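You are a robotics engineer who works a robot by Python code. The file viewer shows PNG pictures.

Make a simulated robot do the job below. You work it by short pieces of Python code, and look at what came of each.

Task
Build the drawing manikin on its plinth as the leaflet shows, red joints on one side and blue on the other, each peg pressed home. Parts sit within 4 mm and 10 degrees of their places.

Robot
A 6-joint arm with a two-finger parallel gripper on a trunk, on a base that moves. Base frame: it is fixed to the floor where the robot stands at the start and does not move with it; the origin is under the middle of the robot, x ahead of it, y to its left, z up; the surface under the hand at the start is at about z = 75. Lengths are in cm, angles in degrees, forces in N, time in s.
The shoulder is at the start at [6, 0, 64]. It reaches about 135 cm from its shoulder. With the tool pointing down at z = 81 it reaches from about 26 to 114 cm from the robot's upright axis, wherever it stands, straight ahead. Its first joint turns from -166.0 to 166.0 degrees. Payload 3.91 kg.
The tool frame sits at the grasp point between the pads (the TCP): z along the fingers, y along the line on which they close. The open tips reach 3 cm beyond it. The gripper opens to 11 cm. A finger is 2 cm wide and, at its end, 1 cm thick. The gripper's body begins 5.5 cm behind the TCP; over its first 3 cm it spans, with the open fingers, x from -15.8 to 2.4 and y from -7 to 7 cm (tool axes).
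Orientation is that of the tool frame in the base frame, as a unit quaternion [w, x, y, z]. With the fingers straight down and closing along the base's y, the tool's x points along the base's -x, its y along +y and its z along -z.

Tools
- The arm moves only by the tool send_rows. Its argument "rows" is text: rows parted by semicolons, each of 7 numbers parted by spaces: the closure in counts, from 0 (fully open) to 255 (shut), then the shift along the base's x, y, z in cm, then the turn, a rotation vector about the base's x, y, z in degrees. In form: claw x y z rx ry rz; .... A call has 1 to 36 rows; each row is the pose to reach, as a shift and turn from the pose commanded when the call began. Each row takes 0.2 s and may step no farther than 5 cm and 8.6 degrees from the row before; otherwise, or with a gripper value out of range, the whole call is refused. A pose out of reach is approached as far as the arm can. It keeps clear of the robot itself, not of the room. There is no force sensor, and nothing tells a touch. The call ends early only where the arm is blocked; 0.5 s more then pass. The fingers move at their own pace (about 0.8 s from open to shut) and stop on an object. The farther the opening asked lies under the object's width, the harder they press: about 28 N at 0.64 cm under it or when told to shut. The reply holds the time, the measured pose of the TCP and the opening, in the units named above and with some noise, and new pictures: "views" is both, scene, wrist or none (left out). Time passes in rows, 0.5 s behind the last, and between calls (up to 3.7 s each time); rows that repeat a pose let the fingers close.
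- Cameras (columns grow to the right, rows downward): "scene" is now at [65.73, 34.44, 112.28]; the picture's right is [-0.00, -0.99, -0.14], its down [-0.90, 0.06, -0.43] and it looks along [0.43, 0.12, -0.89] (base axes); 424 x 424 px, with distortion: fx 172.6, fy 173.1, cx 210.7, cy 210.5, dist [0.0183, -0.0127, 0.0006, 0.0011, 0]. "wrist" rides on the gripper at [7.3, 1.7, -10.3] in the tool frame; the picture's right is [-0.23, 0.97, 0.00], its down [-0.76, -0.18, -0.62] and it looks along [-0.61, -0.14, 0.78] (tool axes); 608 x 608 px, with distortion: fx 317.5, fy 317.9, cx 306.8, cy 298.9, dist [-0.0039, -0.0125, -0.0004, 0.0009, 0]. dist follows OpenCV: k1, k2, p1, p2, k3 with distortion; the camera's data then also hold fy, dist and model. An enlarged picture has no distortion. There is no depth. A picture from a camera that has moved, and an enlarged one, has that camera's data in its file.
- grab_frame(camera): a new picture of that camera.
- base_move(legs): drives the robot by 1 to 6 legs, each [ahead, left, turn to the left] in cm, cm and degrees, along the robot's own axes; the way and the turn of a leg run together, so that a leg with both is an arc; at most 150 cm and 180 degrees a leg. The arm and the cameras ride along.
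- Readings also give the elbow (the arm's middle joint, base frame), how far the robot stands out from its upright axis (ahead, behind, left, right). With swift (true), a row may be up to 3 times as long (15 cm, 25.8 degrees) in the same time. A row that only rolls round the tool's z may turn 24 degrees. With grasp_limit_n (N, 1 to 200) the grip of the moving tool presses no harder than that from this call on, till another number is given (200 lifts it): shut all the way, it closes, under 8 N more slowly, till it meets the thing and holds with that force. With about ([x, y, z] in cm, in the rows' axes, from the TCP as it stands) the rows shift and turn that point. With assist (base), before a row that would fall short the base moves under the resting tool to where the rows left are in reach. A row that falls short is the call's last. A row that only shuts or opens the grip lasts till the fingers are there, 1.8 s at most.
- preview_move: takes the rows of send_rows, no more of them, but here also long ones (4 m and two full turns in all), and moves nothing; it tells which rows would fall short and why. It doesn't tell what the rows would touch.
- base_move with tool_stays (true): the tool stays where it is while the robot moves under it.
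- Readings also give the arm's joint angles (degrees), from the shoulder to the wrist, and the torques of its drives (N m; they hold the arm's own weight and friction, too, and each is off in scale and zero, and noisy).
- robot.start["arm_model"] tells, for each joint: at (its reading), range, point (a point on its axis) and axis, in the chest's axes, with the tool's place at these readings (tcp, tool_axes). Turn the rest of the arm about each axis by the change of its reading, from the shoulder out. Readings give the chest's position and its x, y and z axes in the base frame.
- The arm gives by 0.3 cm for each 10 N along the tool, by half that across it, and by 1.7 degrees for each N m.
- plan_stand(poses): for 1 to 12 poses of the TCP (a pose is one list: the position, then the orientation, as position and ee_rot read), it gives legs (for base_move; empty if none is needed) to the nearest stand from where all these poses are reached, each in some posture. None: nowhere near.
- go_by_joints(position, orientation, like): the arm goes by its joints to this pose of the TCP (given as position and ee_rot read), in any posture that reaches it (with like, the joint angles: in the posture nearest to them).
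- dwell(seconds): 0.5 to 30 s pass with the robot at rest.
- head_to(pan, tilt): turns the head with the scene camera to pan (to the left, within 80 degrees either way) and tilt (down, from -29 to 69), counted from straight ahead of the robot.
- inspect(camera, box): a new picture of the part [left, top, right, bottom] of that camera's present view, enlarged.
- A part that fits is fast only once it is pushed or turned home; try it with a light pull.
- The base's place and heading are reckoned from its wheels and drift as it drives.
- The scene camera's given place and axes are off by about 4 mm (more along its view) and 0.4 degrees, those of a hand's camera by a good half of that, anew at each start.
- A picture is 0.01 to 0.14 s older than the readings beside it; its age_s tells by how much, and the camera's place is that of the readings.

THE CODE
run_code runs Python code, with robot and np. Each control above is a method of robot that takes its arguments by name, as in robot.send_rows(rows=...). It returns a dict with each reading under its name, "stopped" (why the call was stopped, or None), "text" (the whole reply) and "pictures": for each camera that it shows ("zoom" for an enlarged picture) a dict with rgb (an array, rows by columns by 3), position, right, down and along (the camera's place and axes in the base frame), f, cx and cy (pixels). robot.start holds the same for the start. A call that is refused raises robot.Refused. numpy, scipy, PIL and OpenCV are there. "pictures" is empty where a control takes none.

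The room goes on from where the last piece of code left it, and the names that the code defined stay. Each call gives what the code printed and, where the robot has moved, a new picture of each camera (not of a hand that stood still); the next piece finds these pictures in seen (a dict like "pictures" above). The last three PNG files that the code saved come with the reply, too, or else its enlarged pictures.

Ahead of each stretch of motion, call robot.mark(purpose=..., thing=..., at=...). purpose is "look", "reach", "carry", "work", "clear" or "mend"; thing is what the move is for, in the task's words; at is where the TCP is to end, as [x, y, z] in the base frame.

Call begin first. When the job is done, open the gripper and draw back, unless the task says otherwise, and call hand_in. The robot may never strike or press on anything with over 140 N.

Request:
begin()

```text
The code runs in /workdir/runs/start0.
clock: 0.0
position: [51.14, 33.51, 106.35]
ee_rot: [-0.001, 0.0, 1.0, -0.001]
opening: 10.99
joint angles: [-36.7, -3.5, 0.0, 94.6, 0.0, 88.9, 36.7]
joint torques: [0.27, -22.46, -0.34, -21.18, -0.07, -0.25, -0.02]
elbow: [6.97, 0.64, 123.06]
robot x, y, heading: [-0.08, -0.12, -0.1]
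stands out: [67.0, 30.5, 40.4, 30.5]
chest position: [6.26, 0.18, 63.78]
chest axes: [[1.0, 0.0, -0.0024], [0.0, 1.0, -0.0011], [0.0024, 0.0011, 1.0]]
head pan, tilt: [8.0, -25.8]
at 0 s; pictures: scene, wrist
```

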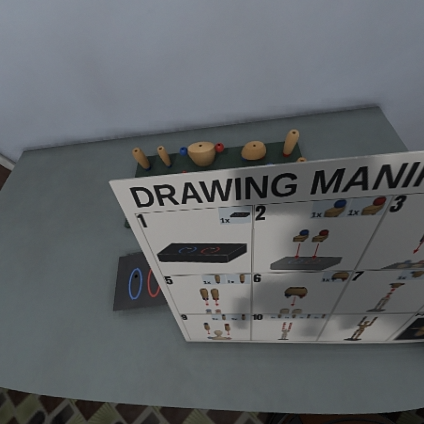

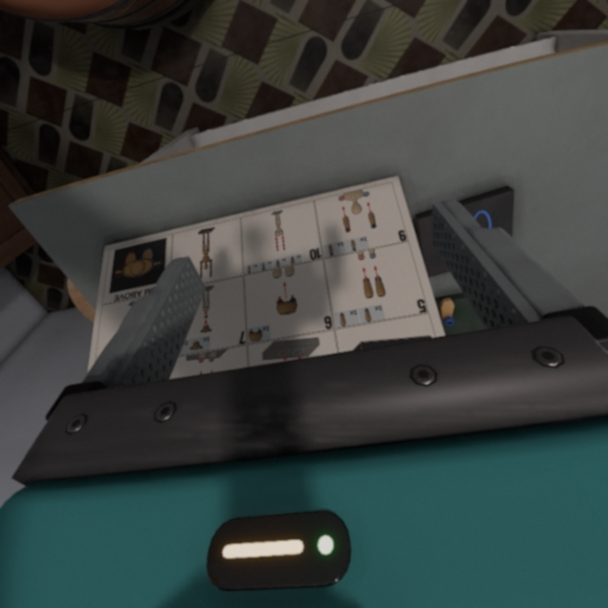

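```python
for k,v in robot.start.items():
    if k not in ('pictures',): print(k, v)
for c,p in robot.start['pictures'].items():
    print(c,{k:v for k,v in p.items() if k!='rgb'})
r=robot.inspect(camera='scene',box=[100,140,270,310])
r=robot.inspect(camera='scene',box=[254,140,424,310])
r=robot.inspect(camera='scene',box=[120,100,320,200])
```

```text
stopped None
text clock: 0.0
position: [51.14, 33.51, 106.35]
ee_rot: [-0.001, 0.0, 1.0, -0.001]
opening: 10.99
joint angles: [-36.7, -3.5, 0.0, 94.6, 0.0, 88.9, 36.7]
joint torques: [0.27, -22.46, -0.34, -21.18, -0.07, -0.25, -0.02]
elbow: [6.97, 0.64, 123.06]
robot x, y, heading: [-0.08, -0.12, -0.1]
stands out: [67.0, 30.5, 40.4, 30.5]
chest position: [6.26, 0.18, 63.78]
chest axes: [[1.0, 0.0, -0.0024], [0.0, 1.0, -0.0011], [0.0024, 0.0011, 1.0]]
head pan, tilt: [8.0, -25.8]
clock 0.0
position [51.14, 33.51, 106.35]
ee_rot [-0.001, 0.0, 1.0, -0.001]
opening 10.99
joint angles [-36.7, -3.5, 0.0, 94.6, 0.0, 88.9, 36.7]
joint torques [0.27, -22.46, -0.34, -21.18, -0.07, -0.25, -0.02]
elbow [6.97, 0.64, 123.06]
robot x, y, heading [-0.08, -0.12, -0.1]
stands out [67.0, 30.5, 40.4, 30.5]
chest position [6.26, 0.18, 63.78]
chest axes [[1.0, 0.0, -0.0024], [0.0, 1.0, -0.0011], [0.0024, 0.0011, 1.0]]
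head pan, tilt [8.0, -25.8]
arm_model {'at': [-36.7, -3.52, 0.0, 94.58, -0.05, 88.87, 36.7], 'range': [[-164.0, 164.0], [-84.0, 118.0], [0.0, 0.0], [2.0, 147.0], [-164.0, 164.0], [-115.0, 115.0], [-172.0, 172.0]], 'point': [[-0.12, -0.05, -14.93], [-0.15, -0.07, 0.07], [-1.07, -0.74, 17.81], [0.49, 0.45, 59.52], [14.59, 10.96, 63.86], [44.42, 33.19, 63.27], [44.44, 33.2, 56.27]], 'axis': [[0.0024, 0.0011, -1.0], [-0.5976, 0.8018, -0.0006], [0.0, 0.0, 0.0], [-0.5976, 0.8018, -0.0006], [0.8017, 0.5975, -0.0161], [-0.5976, 0.8018, -0.0014], [0.0038, 0.0011, -1.0]], 'slides': [False, False, False, False, False, False, False], 'tcp': [44.49, 33.22, 42.77], 'tool_axes': [[-1.0, 0.0, -0.0038], [0.0, 1.0, 0.0011], [0.0038, 0.0011, -1.0]]}
scene {'position': array([ 65.73,  34.44, 112.28]), 'right': array([-1.000e-04, -9.905e-01, -1.373e-01]), 'down': array([-0.9007,  0.0598, -0.4304]), 'along': array([ 0.4345,  0.1236, -0.8921]), 'f': 172.6, 'cx': 210.7, 'cy': 210.5, 'fy': 173.1, 'dist': array([ 0.0183, -0.0127,  0.0006,  0.0011,  0.    ]), 'model': 'radial', 'age_s': 0.044}
wrist {'position': array([ 43.7 ,  35.25, 116.73]), 'right': array([ 0.2277,  0.9737, -0.0021]), 'down': array([ 0.762 , -0.1769,  0.6229]), 'along': array([ 0.6062, -0.1434, -0.7823]), 'f': 317.5, 'cx': 306.8, 'cy': 298.9, 'fy': 317.9, 'dist': array([-0.0039, -0.0125, -0.0004,  0.0009,  0.    ]), 'model': 'radial', 'age_s': 0.042}
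at 0 s; pictures: 002_zoom.png, 003_zoom.png, 004_zoom.png
```

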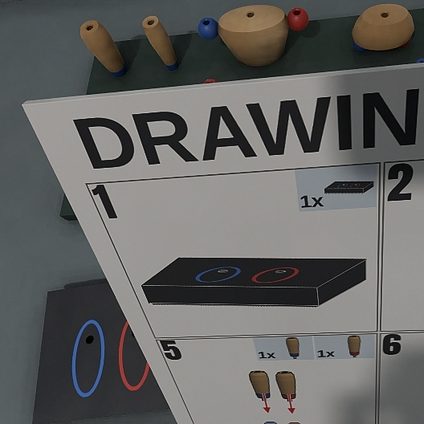

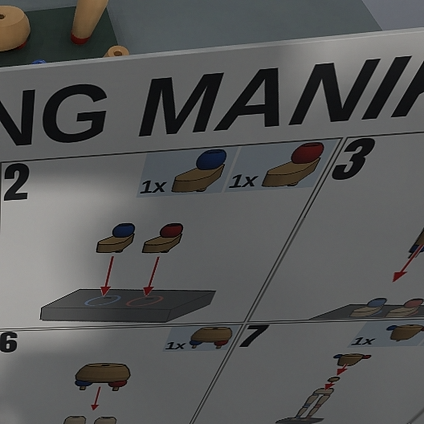

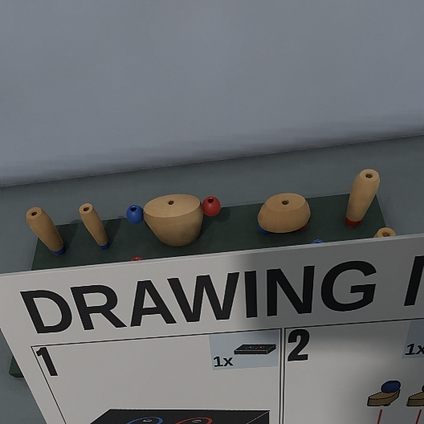

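```python
import cv2, os
from PIL import Image
from scipy.spatial.transform import Rotation as R
np.set_printoptions(precision=2,suppress=True,linewidth=160)
def ray(p,u,v):
    f=p['f'];fy=p.get('fy',f)
    d=p.get('dist',None)
    if d is not None:
        K=np.array([[f,0,p['cx']],[0,fy,p['cy']],[0,0,1]])
        x,y=cv2.undistortPoints(np.array([[[u,v]]],float),K,np.array(d,float))[0,0]
    else:
        x,y=(u-p['cx'])/f,(v-p['cy'])/fy
    r=np.array(p['along'])+x*np.array(p['right'])+y*np.array(p['down'])
    return np.array(p['position'],float),r/np.linalg.norm(r)
def onz(p,u,v,z):
    o,r=ray(p,u,v); return o+r*(z-o[2])/r[2]
def tri(obs):
    A=np.zeros((3,3));b=np.zeros(3);L=[]
    for p,u,v in obs:
        o,r=ray(p,u,v);M=np.eye(3)-np.outer(r,r);A+=M;b+=M@o;L.append((o,M))
    X=np.linalg.solve(A,b)
    return X,[round(float(np.linalg.norm(M@(X-o))),2) for o,M in L]
def proj(p,X):
    X=np.atleast_2d(np.array(X,float))-np.array(p['position'])
    z=X@np.array(p['along']);x=X@np.array(p['right'])/z;y=X@np.array(p['down'])/z
    d=p.get('dist',None)
    if d is not None:
        k1,k2,p1,p2,k3=d;r2=x*x+y*y;s=1+k1*r2+k2*r2**2+k3*r2**3
        x,y=x*s+2*p1*x*y+p2*(r2+2*x*x),y*s+p1*(r2+2*y*y)+2*p2*x*y
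    return np.stack([p['f']*x+p['cx'],p.get('fy',p['f'])*y+p['cy']],1)
S0=robot.start['pictures']['scene'];W0=robot.start['pictures']['wrist']
print(tri([(S0,187,342),(W0,399,177)]))
print(tri([(S0,113,310),(W0,513,187)]))
print(tri([(S0,249,343),(W0,314,199)]))
print(tri([(S0,165,275),(W0,426,276)]))
r=robot.inspect(camera='scene',box=[150,265,270,350]);print({k:v for k,v in r['pictures']['zoom'].items() if k!='rgb'}, r['pictures']['zoom']['rgb'].shape)
r=robot.inspect(camera='wrist',box=[80,160,300,380])
r=robot.inspect(camera='wrist',box=[240,160,460,380])
```

```text
(array([58.51, 43.37, 76.93]), [0.05, 0.05])
(array([63.03, 57.58, 77.18]), [0.46, 0.46])
(array([58.72, 32.84, 77.24]), [0.24, 0.24])
(array([68.3 , 44.78, 85.06]), [0.54, 0.54])
{'position': array([ 65.73,  34.44, 112.28]), 'right': array([-0.  , -0.99, -0.14]), 'down': array([-0.9 ,  0.06, -0.43]), 'along': array([ 0.43,  0.12, -0.89]), 'f': 612.3, 'cx': 214.6, 'cy': -128.8, 'age_s': 0.044} (424, 424, 3)
at 0 s; pictures: 005_zoom.png, 006_zoom.png, 007_zoom.png
```

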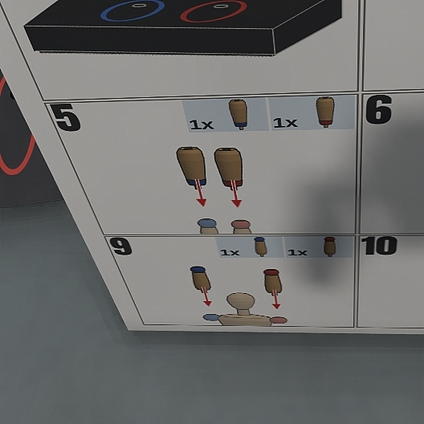

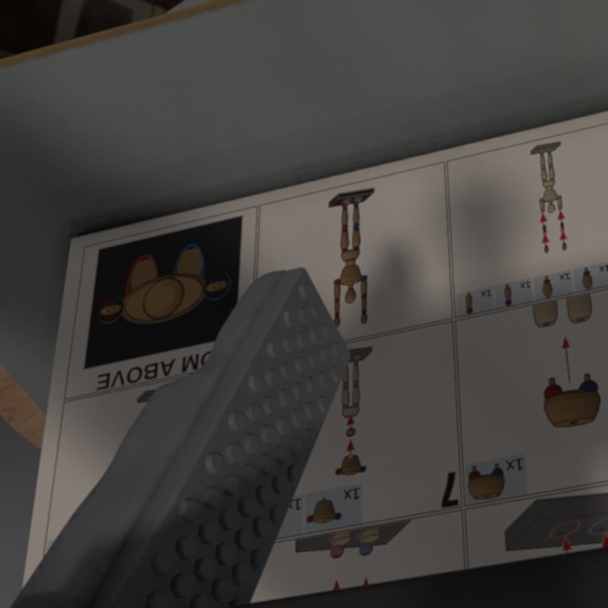

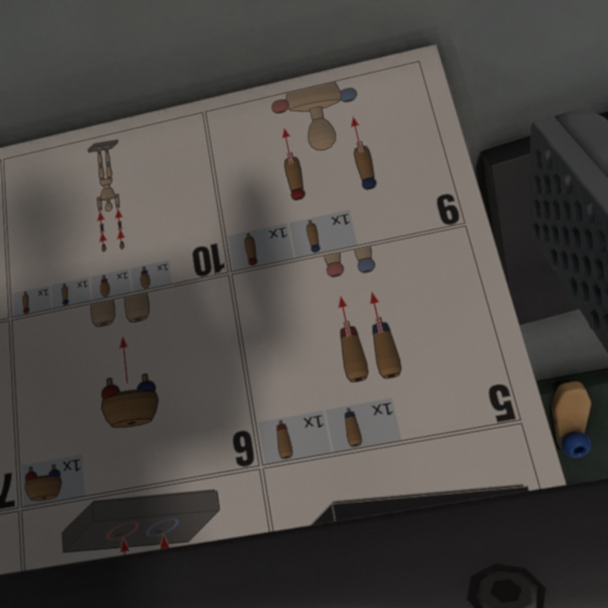

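```python
robot.mark(purpose='look',thing='leaflet',at=[51.1,33.5,106.3])
r=robot.head_to(pan=-25,tilt=-8)
print(r['text'])
S1=r['pictures']['scene'];print({k:v for k,v in S1.items() if k!='rgb'})
```

```text
clock: 1.4
position: [51.15, 33.52, 106.31]
ee_rot: [-0.001, 0.0, 1.0, -0.001]
opening: 10.99
joint angles: [-36.7, -3.5, 0.0, 94.6, -0.1, 88.9, 36.7]
joint torques: [-0.35, -21.83, -0.27, -21.56, -0.19, -0.22, -0.07]
elbow: [6.97, 0.64, 123.06]
robot x, y, heading: [-0.08, -0.12, -0.1]
stands out: [64.8, 30.5, 40.5, 30.5]
chest position: [6.26, 0.18, 63.78]
chest axes: [[1.0, 0.0, -0.0024], [0.0, 1.0, -0.0011], [0.0024, 0.0011, 1.0]]
head pan, tilt: [-25.0, -7.9]
{'position': array([ 63.25,  29.79, 111.42]), 'right': array([ 0.  , -0.91,  0.42]), 'down': array([-0.99, -0.06, -0.12]), 'along': array([ 0.14, -0.42, -0.9 ]), 'f': 172.6, 'cx': 210.7, 'cy': 210.5, 'fy': 173.1, 'dist': array([ 0.02, -0.01,  0.  ,  0.  ,  0.  ]), 'model': 'radial', 'age_s': 0.02}
at 1 s; pictures: scene, wrist
```

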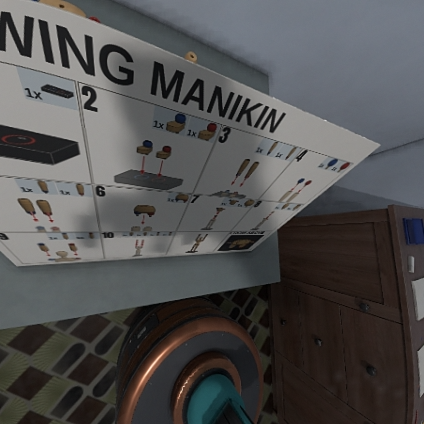

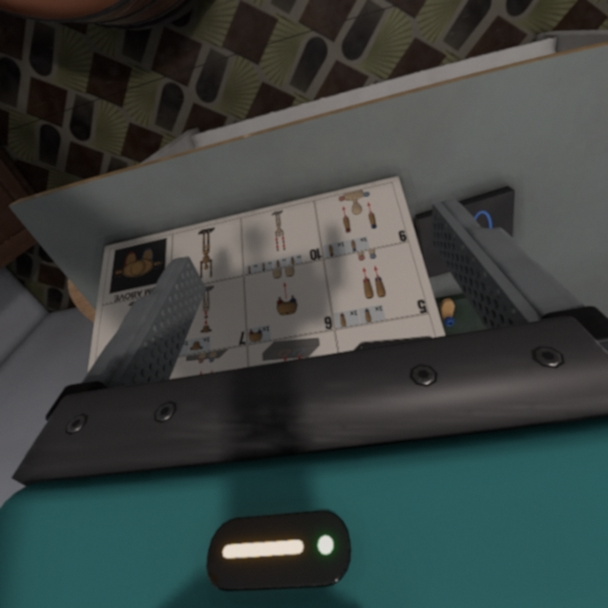

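```python
print(tri([(S1,251,256),(W0,105,244)]))
print(tri([(S1,17,265),(W0,399,177),(S0,187,342)]))
print(tri([(S1,79,83),(S0,254,204)]))
print(tri([(S1,217,124),(S0,388,195)]))
print(tri([(S1,93,184),(S0,252,273),(W0,322,257)]))
def zoom(cam,box):
    return robot.inspect(camera=cam,box=[int(b) for b in box])['pictures']['zoom']
Z1=[]
for x in range(0,380,60):
    for y in range(50,270,60):
        Z1.append(zoom('scene',[x,y,x+71,y+71]))
print(len(Z1))
```

```text
(array([58.16,  3.11, 77.49]), [0.24, 0.24])
(array([58.67, 43.54, 76.99]), [0.46, 0.28, 0.2])
(array([ 71.77,  32.83, 100.38]), [0.08, 0.08])
(array([ 71.64,  24.15, 100.66]), [0.12, 0.12])
(array([69.29, 32.97, 78.06]), [3.29, 1.41, 2.39])
Traceback (most recent call last):
  File "code4", line 12, in <module>
    Z1.append(zoom('scene',[x,y,x+71,y+71]))
              ~~~~^^^^^^^^^^^^^^^^^^^^^^^^^
  File "code4", line 8, in zoom
    return robot.inspect(camera=cam,box=[int(b) for b in box])['pictures']['zoom']
           ~~~~~~~~~~~~~^^^^^^^^^^^^^^^^^^^^^^^^^^^^^^^^^^^^^^
Refused: 431 is not a number from 0 to 424
at 1 s; pictures: 031_zoom.png, 032_zoom.png, 033_zoom.png
```

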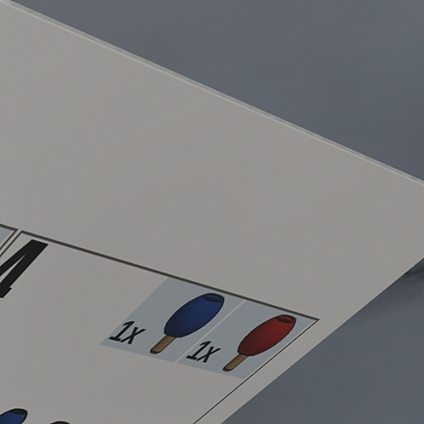

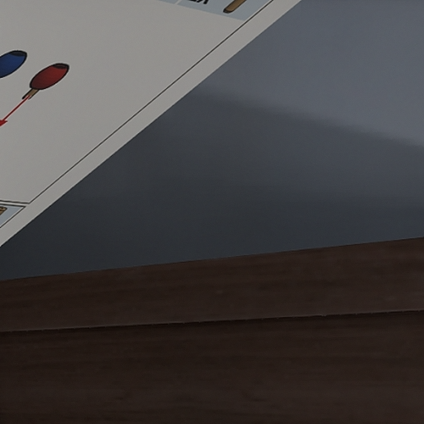

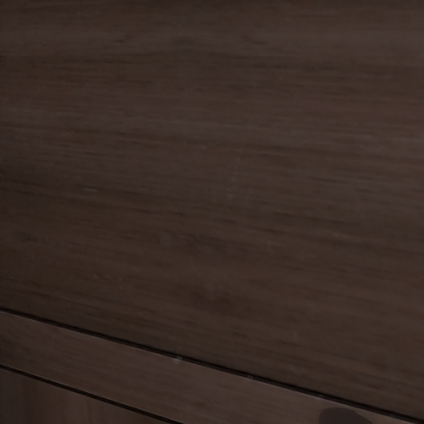

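```python
O=np.array([58.6,43.45,77.0]); ex=np.array([-0.008,-1,0.008]);ex/=np.linalg.norm(ex)
ey=np.array([71.77,32.83,100.38])-O; ey-=ex*(ey@ex); print(np.linalg.norm(ey)); ey/=np.linalg.norm(ey); print(ey)
def rect(zs,O,ex,ey,a0,a1,b0,b1,s):
    a=np.arange(a0,a1,1/s);b=np.arange(b1,b0,-1/s)
    A,B=np.meshgrid(a,b);X=O+A[...,None]*ex+B[...,None]*ey
    out=np.zeros(A.shape+(3,));w=np.zeros(A.shape)
    for p in zs:
        uv=proj(p,X.reshape(-1,3)).reshape(A.shape+(2,)).astype(np.float32)
        H,Wd=p['rgb'].shape[:2]
        m=np.clip(np.minimum(np.minimum(uv[...,0],Wd-1-uv[...,0]),np.minimum(uv[...,1],H-1-uv[...,1])),0,30)
        im=cv2.remap(p['rgb'],uv[...,0],uv[...,1],cv2.INTER_CUBIC)
        out+=im*m[...,None];w+=m
    return (out/np.maximum(w,1e-6)[...,None]).astype(np.uint8)
im=rect(Z1,O,ex,ey,-1,42,-1,32,40)
im=np.clip((im/255.)**0.75*255*1.15,0,255).astype(np.uint8)
Image.fromarray(im).save('leaf.png');print(im.shape)
Image.fromarray(im[:, :900]).save('leafL.png')
Image.fromarray(im[:, 820:]).save('leafR.png')
```

```text
26.80198505006045
[0.49 0.   0.87]
(1320, 1720, 3)
at 1 s; pictures: leaf.png, leafL.png, leafR.png
```

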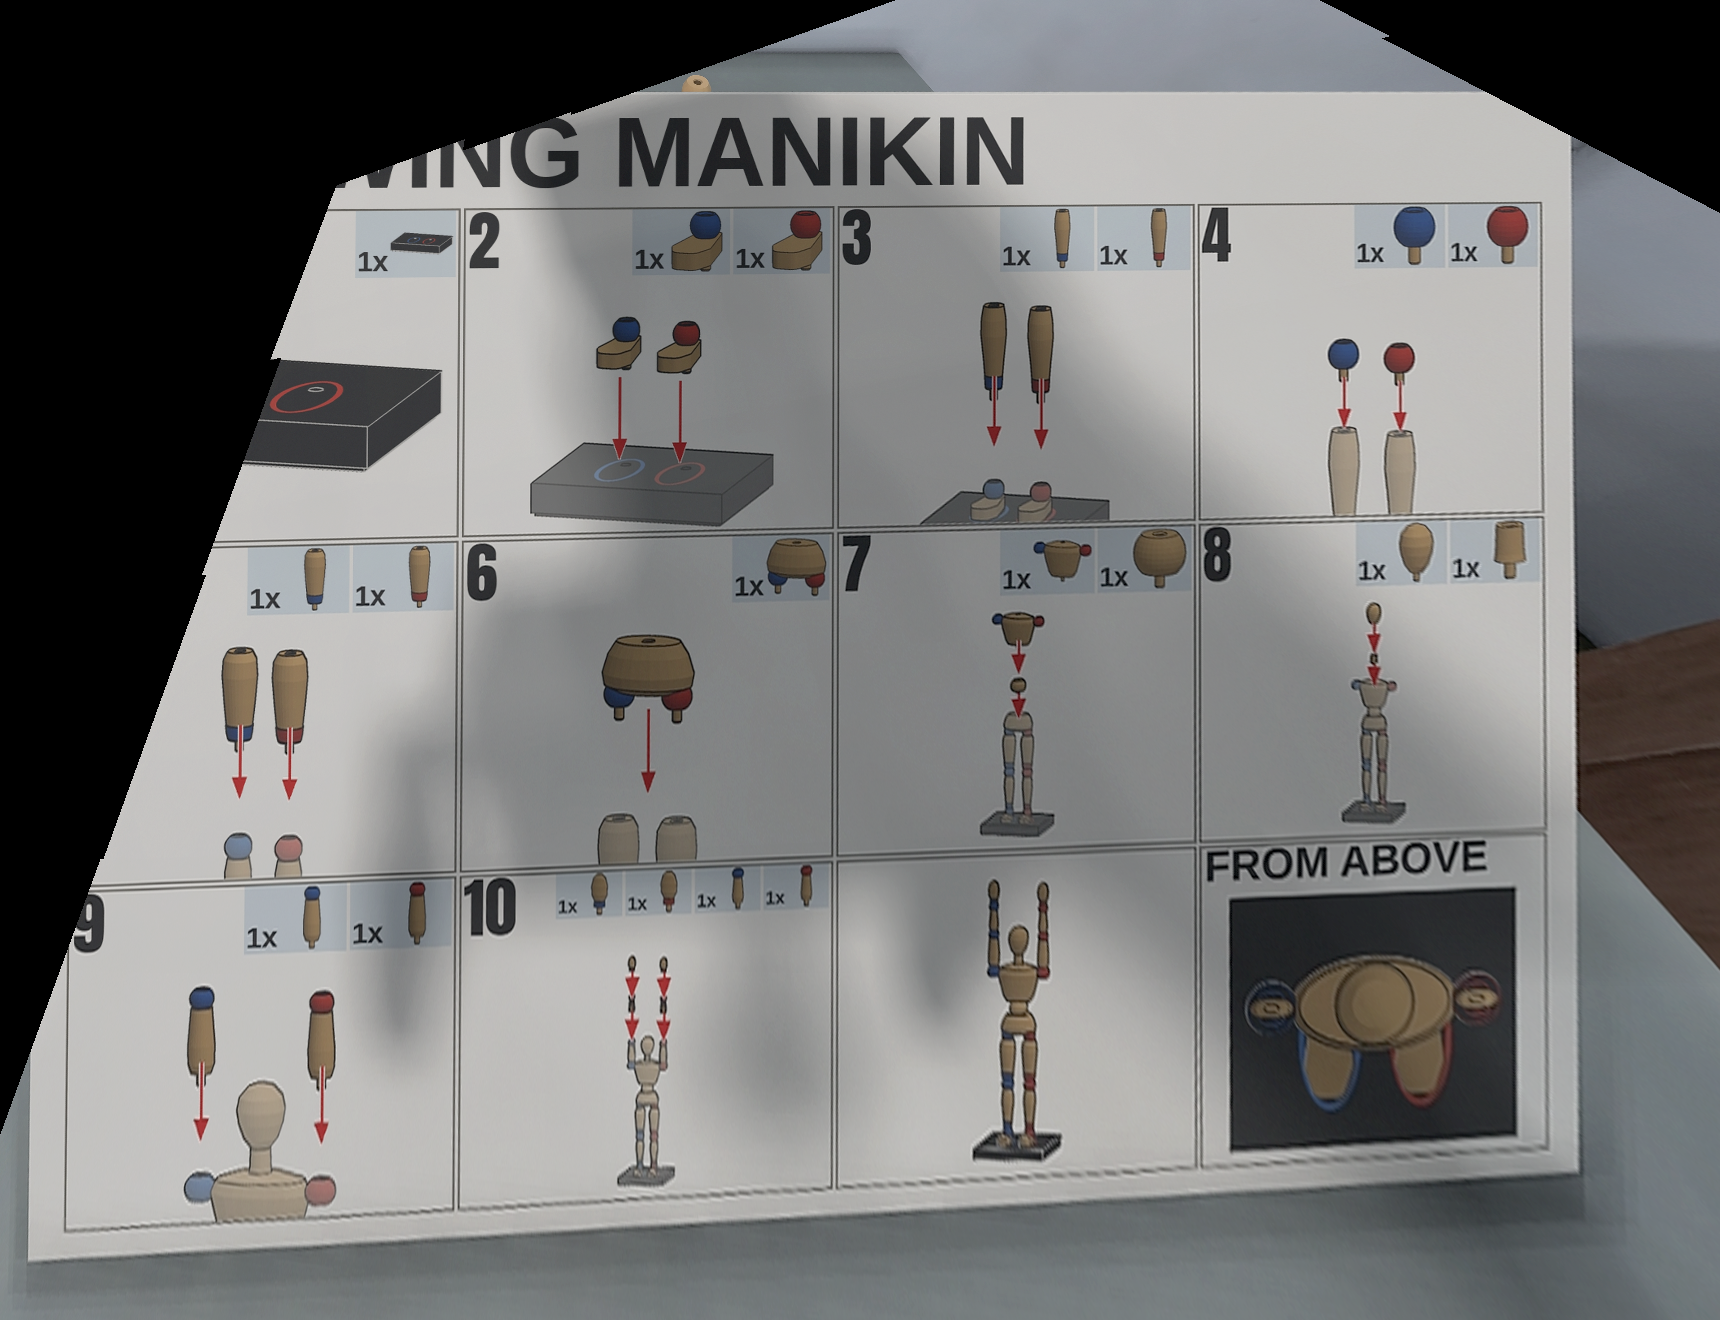

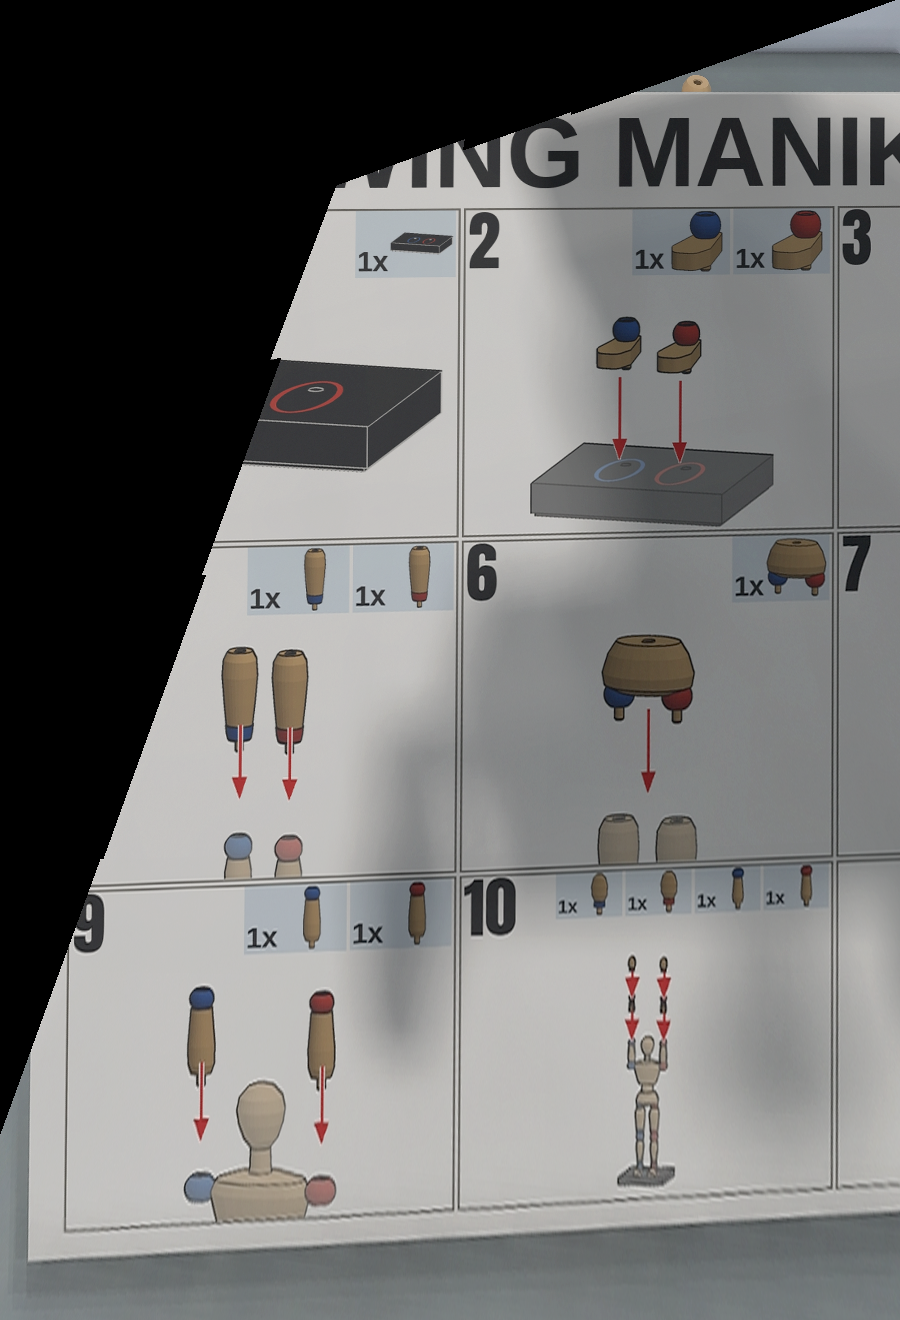

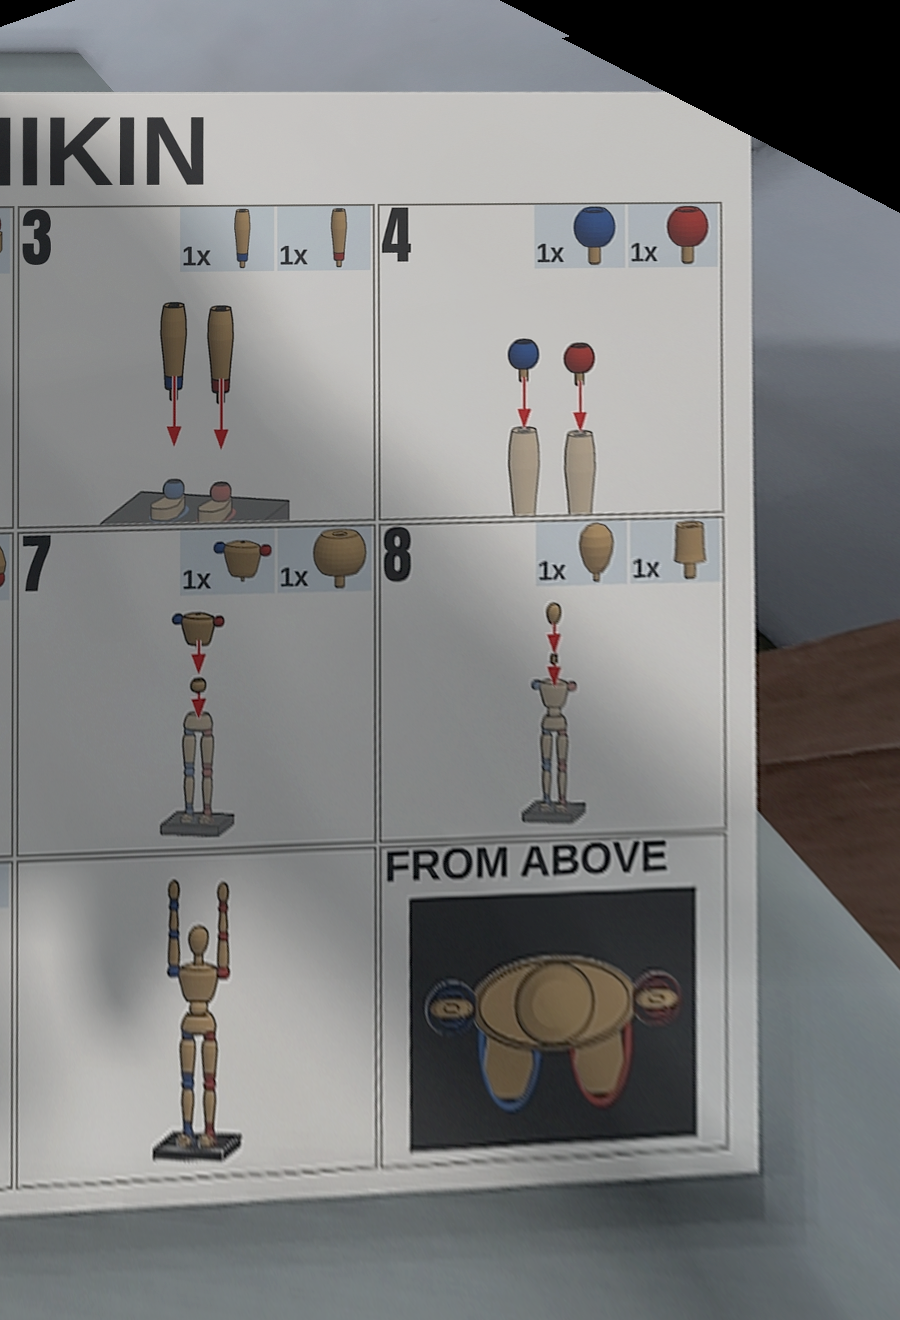

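```python
for n,(u,v) in dict(tFL=(22,151),tFR=(378,105),tNL=(0,387),tN=(212,411),tNR=(424,414)).items(): print(n,onz(S0,u,v,75))
for n,(u,v) in dict(tR=(11,204),tL=(608,44)).items(): print(n,onz(W0,u,v,75))
for n,(u,v) in dict(trayFL=(138,158),trayFR=(300,139),trayNL=(124,226),plNL=(113,310),plFL=(119,256),holeB=(136,276)).items(): print(n,onz(S0,u,v,77))
print(onz(W0,513,187,77),onz(W0,447,308,78))
r=robot.head_to(pan=35,tilt=-20)
S2=r['pictures']['scene'];print({k:v for k,v in S2.items() if k!='rgb'}); print(r['stands out'])
```

```text
tFL [112.55 109.1   75.  ]
tFR [113.72  -7.97  75.  ]
tNL [48.91 80.83 75.  ]
tN [49.51 39.45 75.  ]
tNR [49.31  8.57 75.  ]
tR [50.54 -8.41 75.  ]
tL [49.96 66.09 75.  ]
trayFL [101.16  60.59  77.  ]
trayFR [101.85  16.04  77.  ]
trayNL [80.24 60.04 77.  ]
plNL [63.08 58.25 77.  ]
plFL [73.26 59.57 77.  ]
holeB [69.11 54.77 77.  ]
[62.91 57.17 77.  ] [80.57 49.5  78.  ]
{'position': array([ 64.99,  37.88, 112.94]), 'right': array([-0.  , -0.82, -0.57]), 'down': array([-0.94,  0.2 , -0.28]), 'along': array([ 0.34,  0.54, -0.77]), 'f': 172.6, 'cx': 210.7, 'cy': 210.5, 'fy': 173.1, 'dist': array([ 0.02, -0.01,  0.  ,  0.  ,  0.  ]), 'model': 'radial', 'age_s': 0.014}
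[66.4, 30.5, 40.8, 30.5]
at 3 s; pictures: scene, wrist
```

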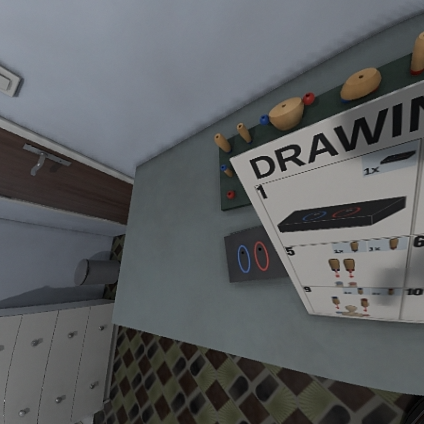

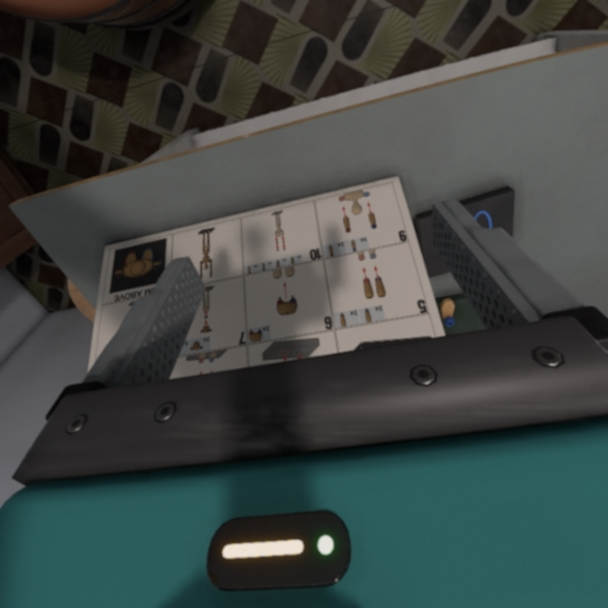

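```python
za=zoom('scene',[215,215,295,295])
zb=zoom('scene',[205,120,305,220])
zc=zoom('wrist',[400,160,540,340])
```

```text
at 3 s; pictures: 036_zoom.png, 037_zoom.png, 038_zoom.png
```

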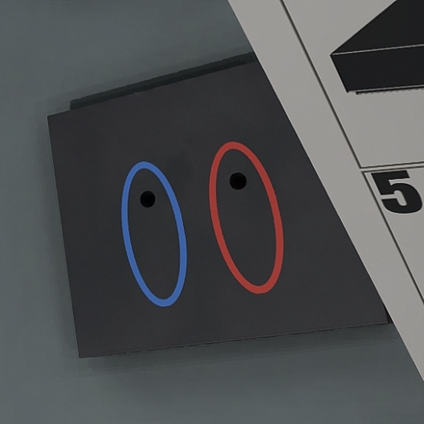

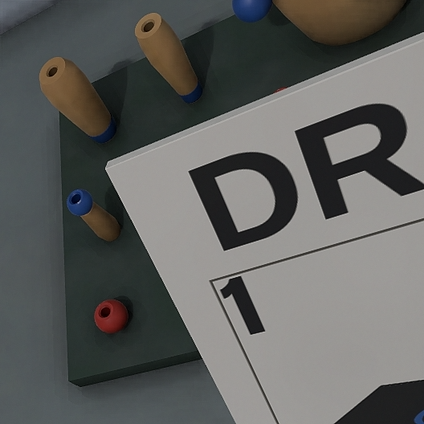

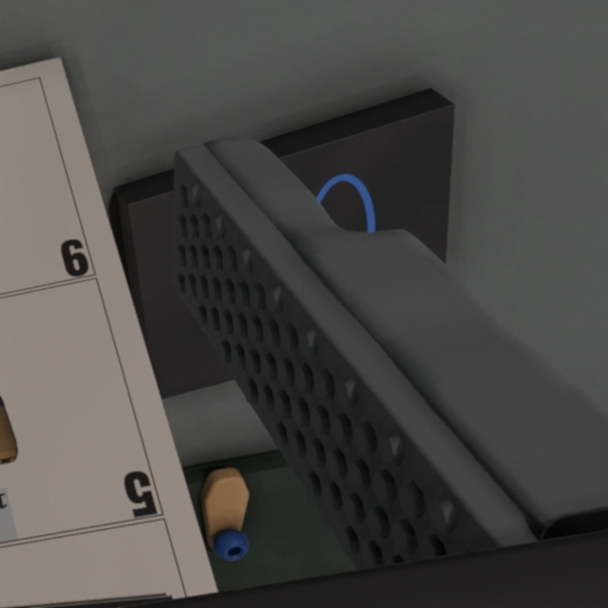

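```python
print('pl NL',tri([(za,79,357),(zc,454,104)]))
print('pl NR',tri([(za,386,323),(zc,128,204)]))
print('toe',tri([(za,165,303),(zc,345,177)]))
for z in (77,77.5,78): print(z,onz(za,148,199,z),onz(za,238,181,z),onz(za,48,116,z),onz(za,79,357,z),onz(za,386,323,z))
print('leaf TL',tri([(zb,106,169),(S0,109,182)]))
print(onz(zc,234,550,80),onz(zc,226,470,78.5))
```

```text
pl NL (array([63.17, 57.31, 77.46]), [0.16, 0.16])
pl NR (array([64.54, 45.5 , 77.28]), [0.07, 0.07])
toe (array([65.22, 53.57, 77.44]), [0.03, 0.03])
77 [69.27 54.24 77.  ] [69.72 50.37 77.  ] [73.27 58.91 77.  ] [63.14 57.75 77.  ] [64.53 45.64 77.  ]
77.5 [69.22 54.01 77.5 ] [69.65 50.2  77.5 ] [73.16 58.62 77.5 ] [63.17 57.47 77.5 ] [64.54 45.53 77.5 ]
78 [69.16 53.79 78.  ] [69.59 50.03 78.  ] [73.04 58.32 78.  ] [63.19 57.2  78.  ] [64.54 45.42 78.  ]
leaf TL (array([ 72.71,  42.76, 103.44]), [0.02, 0.02])
[81.86 49.29 80.  ] [78.18 49.28 78.5 ]
at 3 s; pictures: none, as the robot has not moved
```

```python
zd=zoom('wrist',[300,0,608,200])
ze=zoom('wrist',[0,0,320,260])
for (u,v) in [(400,72),(555,37),(200,133)]:
    print([onz(W0,u,v,z) for z in (0,20,60,70)])
```

```text
[array([55.7 , 60.92,  0.  ]), array([53.65, 56.52, 20.  ]), array([49.53, 47.73, 60.  ]), array([48.5 , 45.53, 70.  ])]
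[array([ 56.57, 105.31,   0.  ]), array([54.36, 93.3 , 20.  ]), array([49.95, 69.3 , 60.  ]), array([48.85, 63.3 , 70.  ])]
[array([57.43, -4.78,  0.  ]), array([55.08,  2.08, 20.  ]), array([50.37, 15.8 , 60.  ]), array([49.2 , 19.23, 70.  ])]
at 3 s; pictures: 039_zoom.png, 040_zoom.png
```

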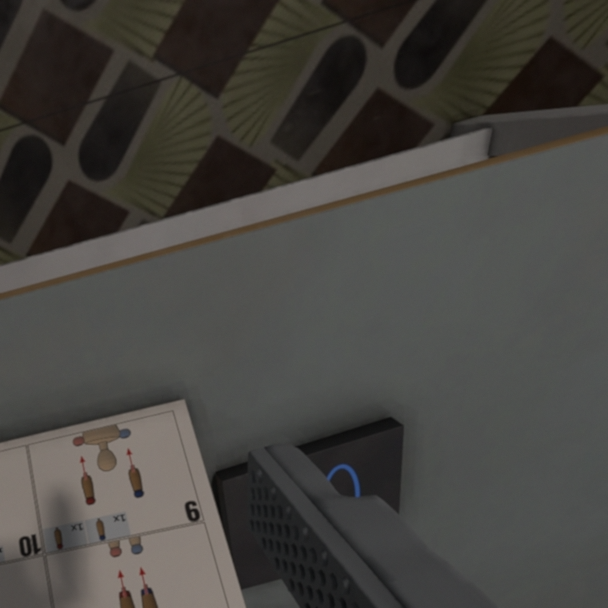

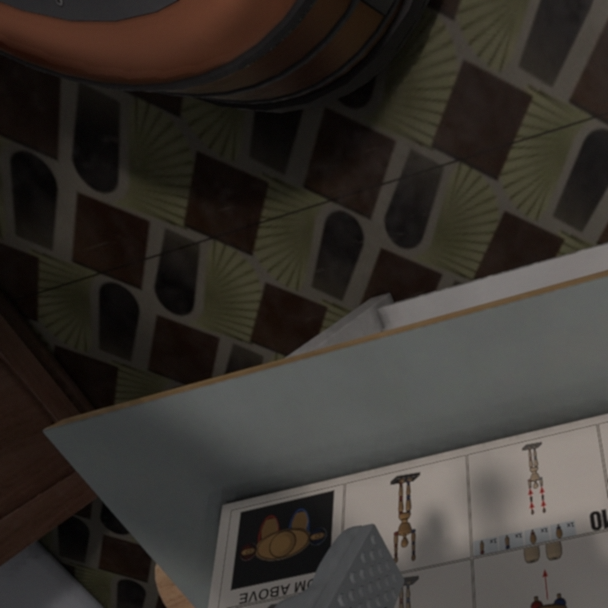

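```python
robot.mark(purpose='reach',thing='parts on the tray',at=[69,63.5,106.3])
r=robot.base_move(legs=[[18,30,0]])
print(r['text'])
r=robot.head_to(pan=-25,tilt=-10)
S3=r['pictures']['scene'];print({k:v for k,v in S3.items() if k!='rgb'})
```

```text
clock: 5.4
position: [69.05, 63.73, 106.45]
ee_rot: [-0.002, 0.002, 1.0, -0.001]
opening: 10.99
joint angles: [-36.6, -3.6, 0.0, 94.6, 0.0, 89.0, 36.6]
joint torques: [-0.45, -19.99, -0.53, -21.66, -0.18, -0.36, -0.07]
elbow: [24.66, 31.08, 123.46]
robot x, y, heading: [17.73, 30.92, -0.1]
stands out: [66.3, 30.5, 40.7, 30.5]
chest position: [23.97, 30.74, 63.9]
chest axes: [[1.0, -0.0034, -0.0021], [0.0034, 1.0, -0.0007], [0.0021, 0.0007, 1.0]]
head pan, tilt: [34.9, -20.0]
{'position': array([ 81.61,  60.19, 111.58]), 'right': array([-0.  , -0.91,  0.42]), 'down': array([-0.99, -0.07, -0.15]), 'along': array([ 0.17, -0.42, -0.89]), 'f': 172.6, 'cx': 210.7, 'cy': 210.5, 'fy': 173.1, 'dist': array([ 0.02, -0.01,  0.  ,  0.  ,  0.  ]), 'model': 'radial', 'age_s': 0.022}
at 7 s; pictures: scene, wrist
```

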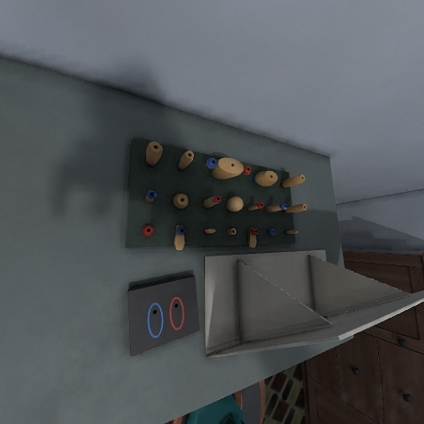

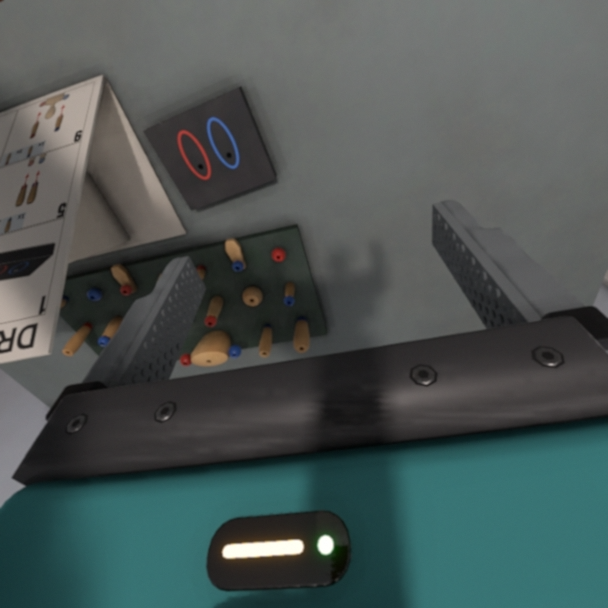

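```python
W3=seen['wrist']
def mosaic(cam,box,s=6,ref=None):
    """undistorted pinhole picture of box, s times enlarged, stitched from inspects"""
    N=424 if cam=='scene' else 608
    t=int(N/s)+1
    l,tp,rr,b=box
    zs=[]
    nx=max(1,int(np.ceil((rr-l-t)/(t*0.85)))+1);ny=max(1,int(np.ceil((b-tp-t)/(t*0.85)))+1)
    for x in (np.linspace(l,rr-t,nx) if nx>1 else [(l+rr-t)/2]):
        for y in (np.linspace(tp,b-t,ny) if ny>1 else [(tp+b-t)/2]):
            x0=int(np.clip(x,0,N-t));y0=int(np.clip(y,0,N-t))
            zs.append(zoom(cam,[x0,y0,x0+t,y0+t]))
    f0,cx0,cy0=(172.6,210.7,210.5) if cam=='scene' else (317.5,306.8,298.9)
    P=dict(position=np.mean([z['position'] for z in zs],0),right=np.mean([z['right'] for z in zs],0),down=np.mean([z['down'] for z in zs],0),along=np.mean([z['along'] for z in zs],0),f=f0*s,cx=(cx0-l)*s,cy=(cy0-tp)*s)
    U,V=np.meshgrid(np.arange(int((rr-l)*s)),np.arange(int((b-tp)*s)))
    x=(U-P['cx'])/P['f'];y=(V-P['cy'])/P['f']
    out=np.zeros(U.shape+(3,));w=np.zeros(U.shape)
    for z in zs:
        u=(x*z['f']+z['cx']).astype(np.float32);v=(y*z.get('fy',z['f'])+z['cy']).astype(np.float32)
        H,Wd=z['rgb'].shape[:2]
        m=np.clip(np.minimum(np.minimum(u,Wd-1-u),np.minimum(v,H-1-v)),0,30)
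        out+=cv2.remap(z['rgb'],u,v,cv2.INTER_CUBIC)*m[...,None];w+=m
    P['rgb']=(out/np.maximum(w,1e-6)[...,None]).astype(np.uint8)
    return P
def show(p,name,g=0.75):
    im=p['rgb'] if isinstance(p,dict) else p
    Image.fromarray(np.clip((im/255.)**g*255,0,255).astype(np.uint8)).save(name+'.png')
M3=mosaic('scene',[120,130,320,260]);show(M3,'m3')
N3=mosaic('wrist',[50,215,340,380],s=5);show(N3,'n3')
M3p=mosaic('scene',[120,245,260,365]);show(M3p,'m3p')
N3p=mosaic('wrist',[135,75,290,220],s=6)
print(zoom('scene',[100,100,171,171]).keys())
```

```text
dict_keys(['position', 'right', 'down', 'along', 'f', 'cx', 'cy', 'age_s', 'rgb'])
at 7 s; pictures: m3.png, n3.png, m3p.png
```

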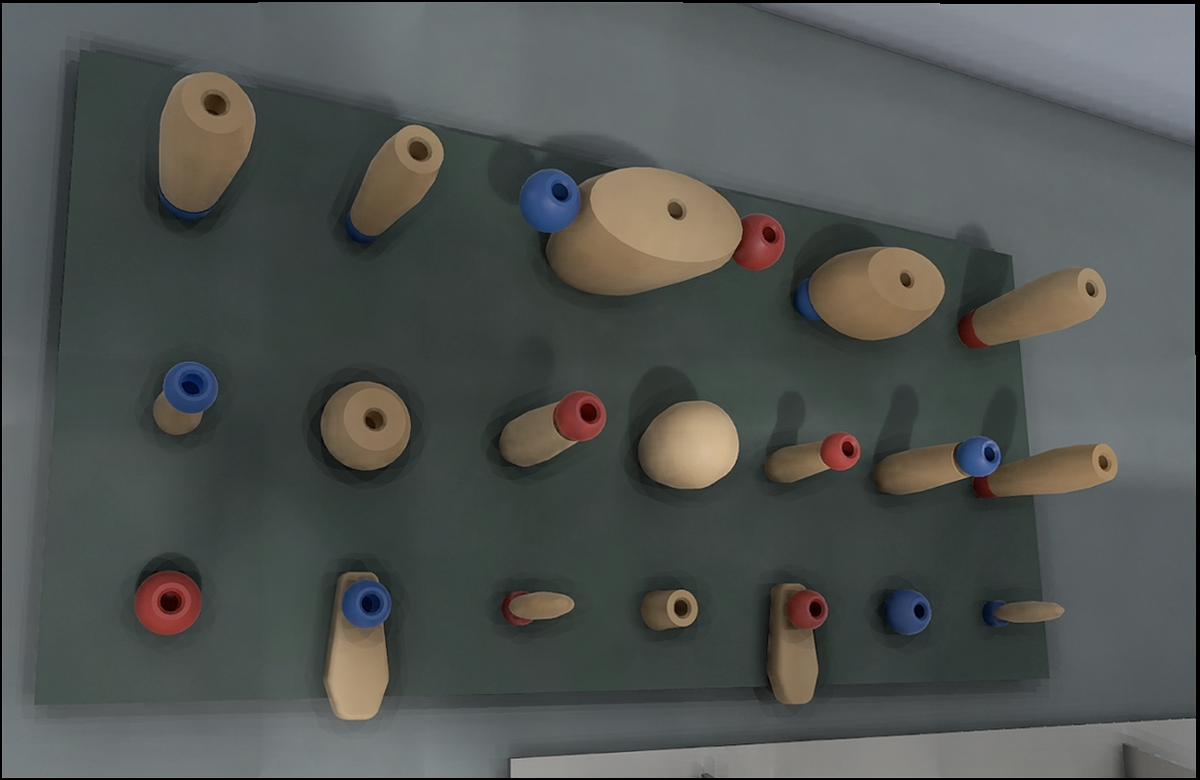

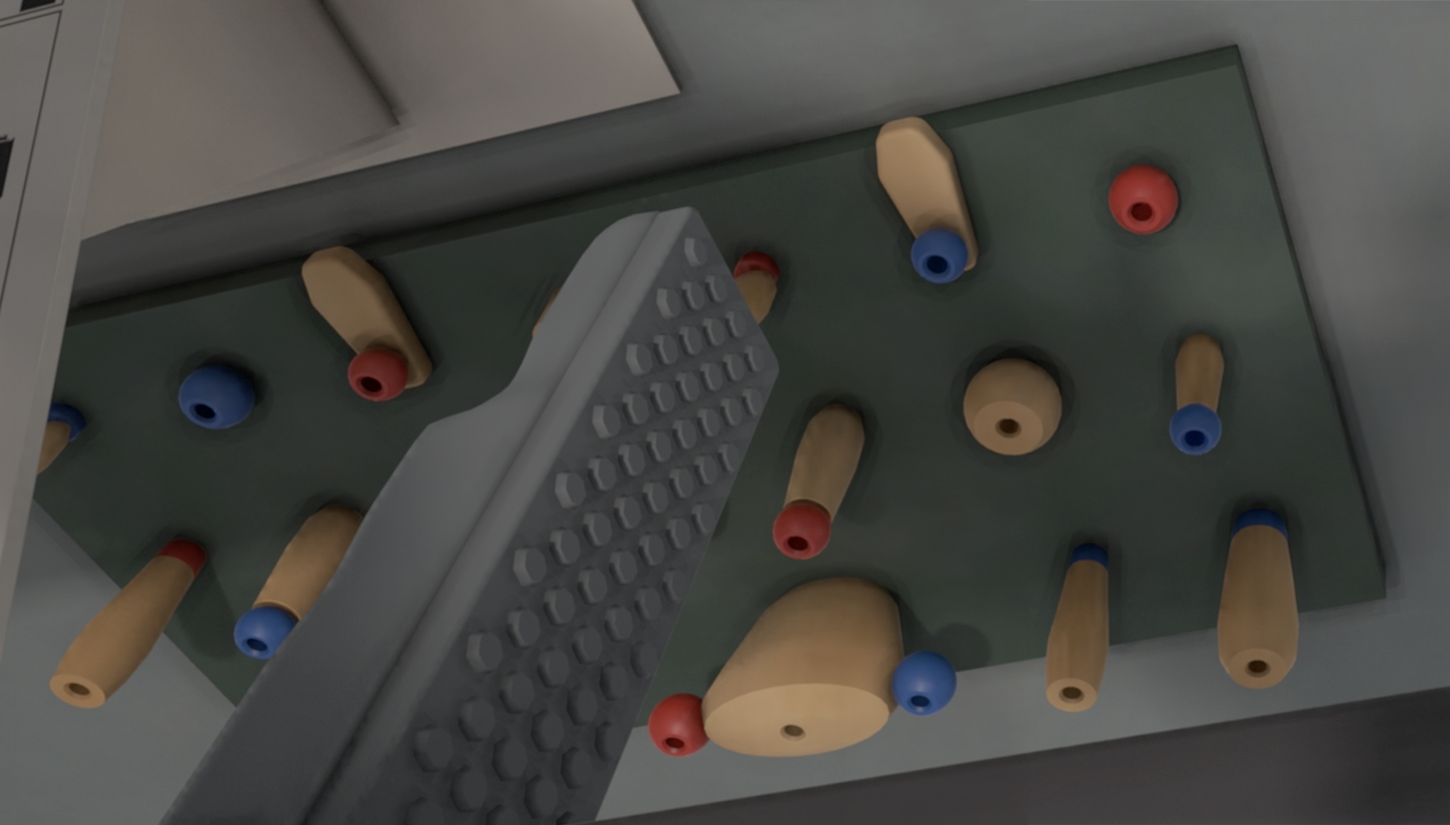

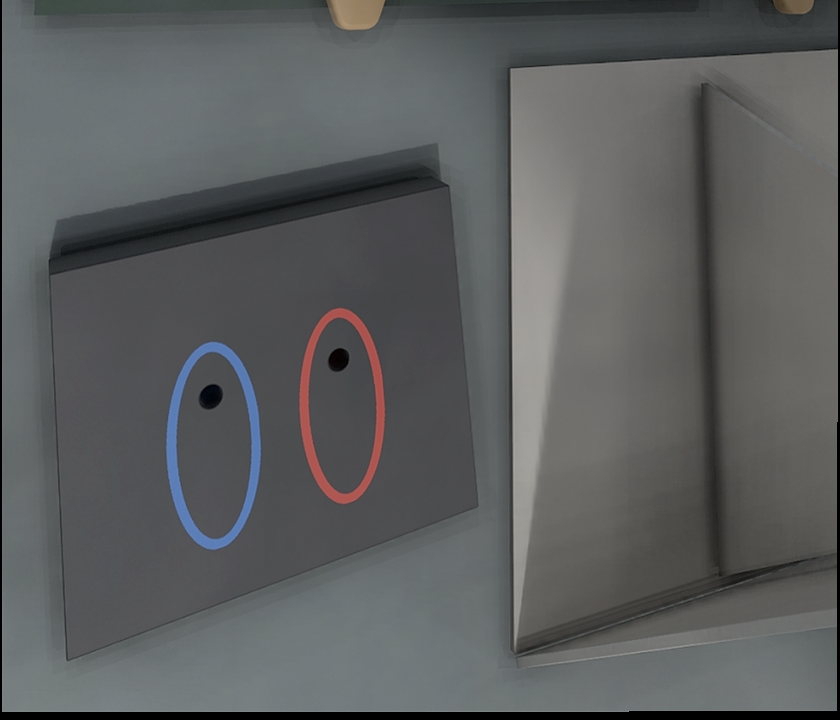

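```python
show(N3p,'n3p')
pts=dict(kneeR=((171,601),(1141,211)),footB=((370,604),(937,264)),footR=((816,608),(371,383)),kneeB=((921,610),(204,411)),
foreB=((192,384),(1195,437)),waist=((374,419),(1008,427)),uarmR=((589,413),(797,543)),uarmB=((989,455),(257,644)),shinR=((1104,463),(78,688)),
thighB=((215,102),(1257,666)),shinB=((419,149),(1071,693)),chest=((677,209),(793,731)),shB=((561,191),(920,702)),shR=((769,235),(676,743)),
trayNL=((35,704),(1240,64)),trayFL=((81,51),(1385,597)),stand=((510,758),(680,92)))
P={}
for n,(a,b) in pts.items():
    P[n],e=tri([(M3,*a),(N3,*b)]);print(n,P[n],e)
print('trayNR',onz(M3,1049,677,76.5),onz(M3,1011,256,76.5))
for n,(u,v,z) in dict(neck=(682,608,79),handR=(518,607,77),handB=(995,613,77),foreR=(847,451,82.5),pelvis=(906,279,82),thighR=(1091,289,85),head=(689,445,80)).items(): print(n,onz(M3,u,v,z))
```

```text
kneeR [83.33 56.71 78.28] [0.34, 0.34]
footB [83.38 50.68 78.7 ] [0.31, 0.31]
footR [83.69 32.05 78.1 ] [0.23, 0.23]
kneeB [83.76 25.84 77.56] [0.23, 0.23]
foreB [89.41 56.74 81.04] [0.35, 0.35]
waist [89.53 50.64 78.6 ] [0.35, 0.35]
uarmR [89.66 44.41 82.07] [0.26, 0.26]
uarmB [89.89 25.86 81.82] [0.23, 0.23]
shinR [89.99 19.5  82.25] [0.22, 0.22]
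thighB [97.14 56.73 83.03] [0.39, 0.39]
shinB [97.4  50.52 82.53] [0.35, 0.35]
chest [97.72 40.57 81.78] [0.27, 0.27]
shB [97.5  45.16 81.67] [0.3, 0.3]
shR [97.62 36.29 81.52] [0.26, 0.26]
trayNL [80.31 60.26 76.89] [0.3, 0.3]
trayFL [101.15  60.3   77.02] [0.45, 0.45]
stand [78.04 44.35 75.47] [0.29, 0.29]
trayNR [80.81 17.3  76.5 ] [101.83  17.51  76.5 ]
neck [83.53 39.31 79.  ]
handR [83.54 45.02 77.  ]
handB [83.74 21.1  77.  ]
foreR [89.2  34.24 82.5 ]
pelvis [96.65 30.29 82.  ]
thighR [96.29 23.44 85.  ]
head [89.45 39.47 80.  ]
at 7 s; pictures: n3p.png
```

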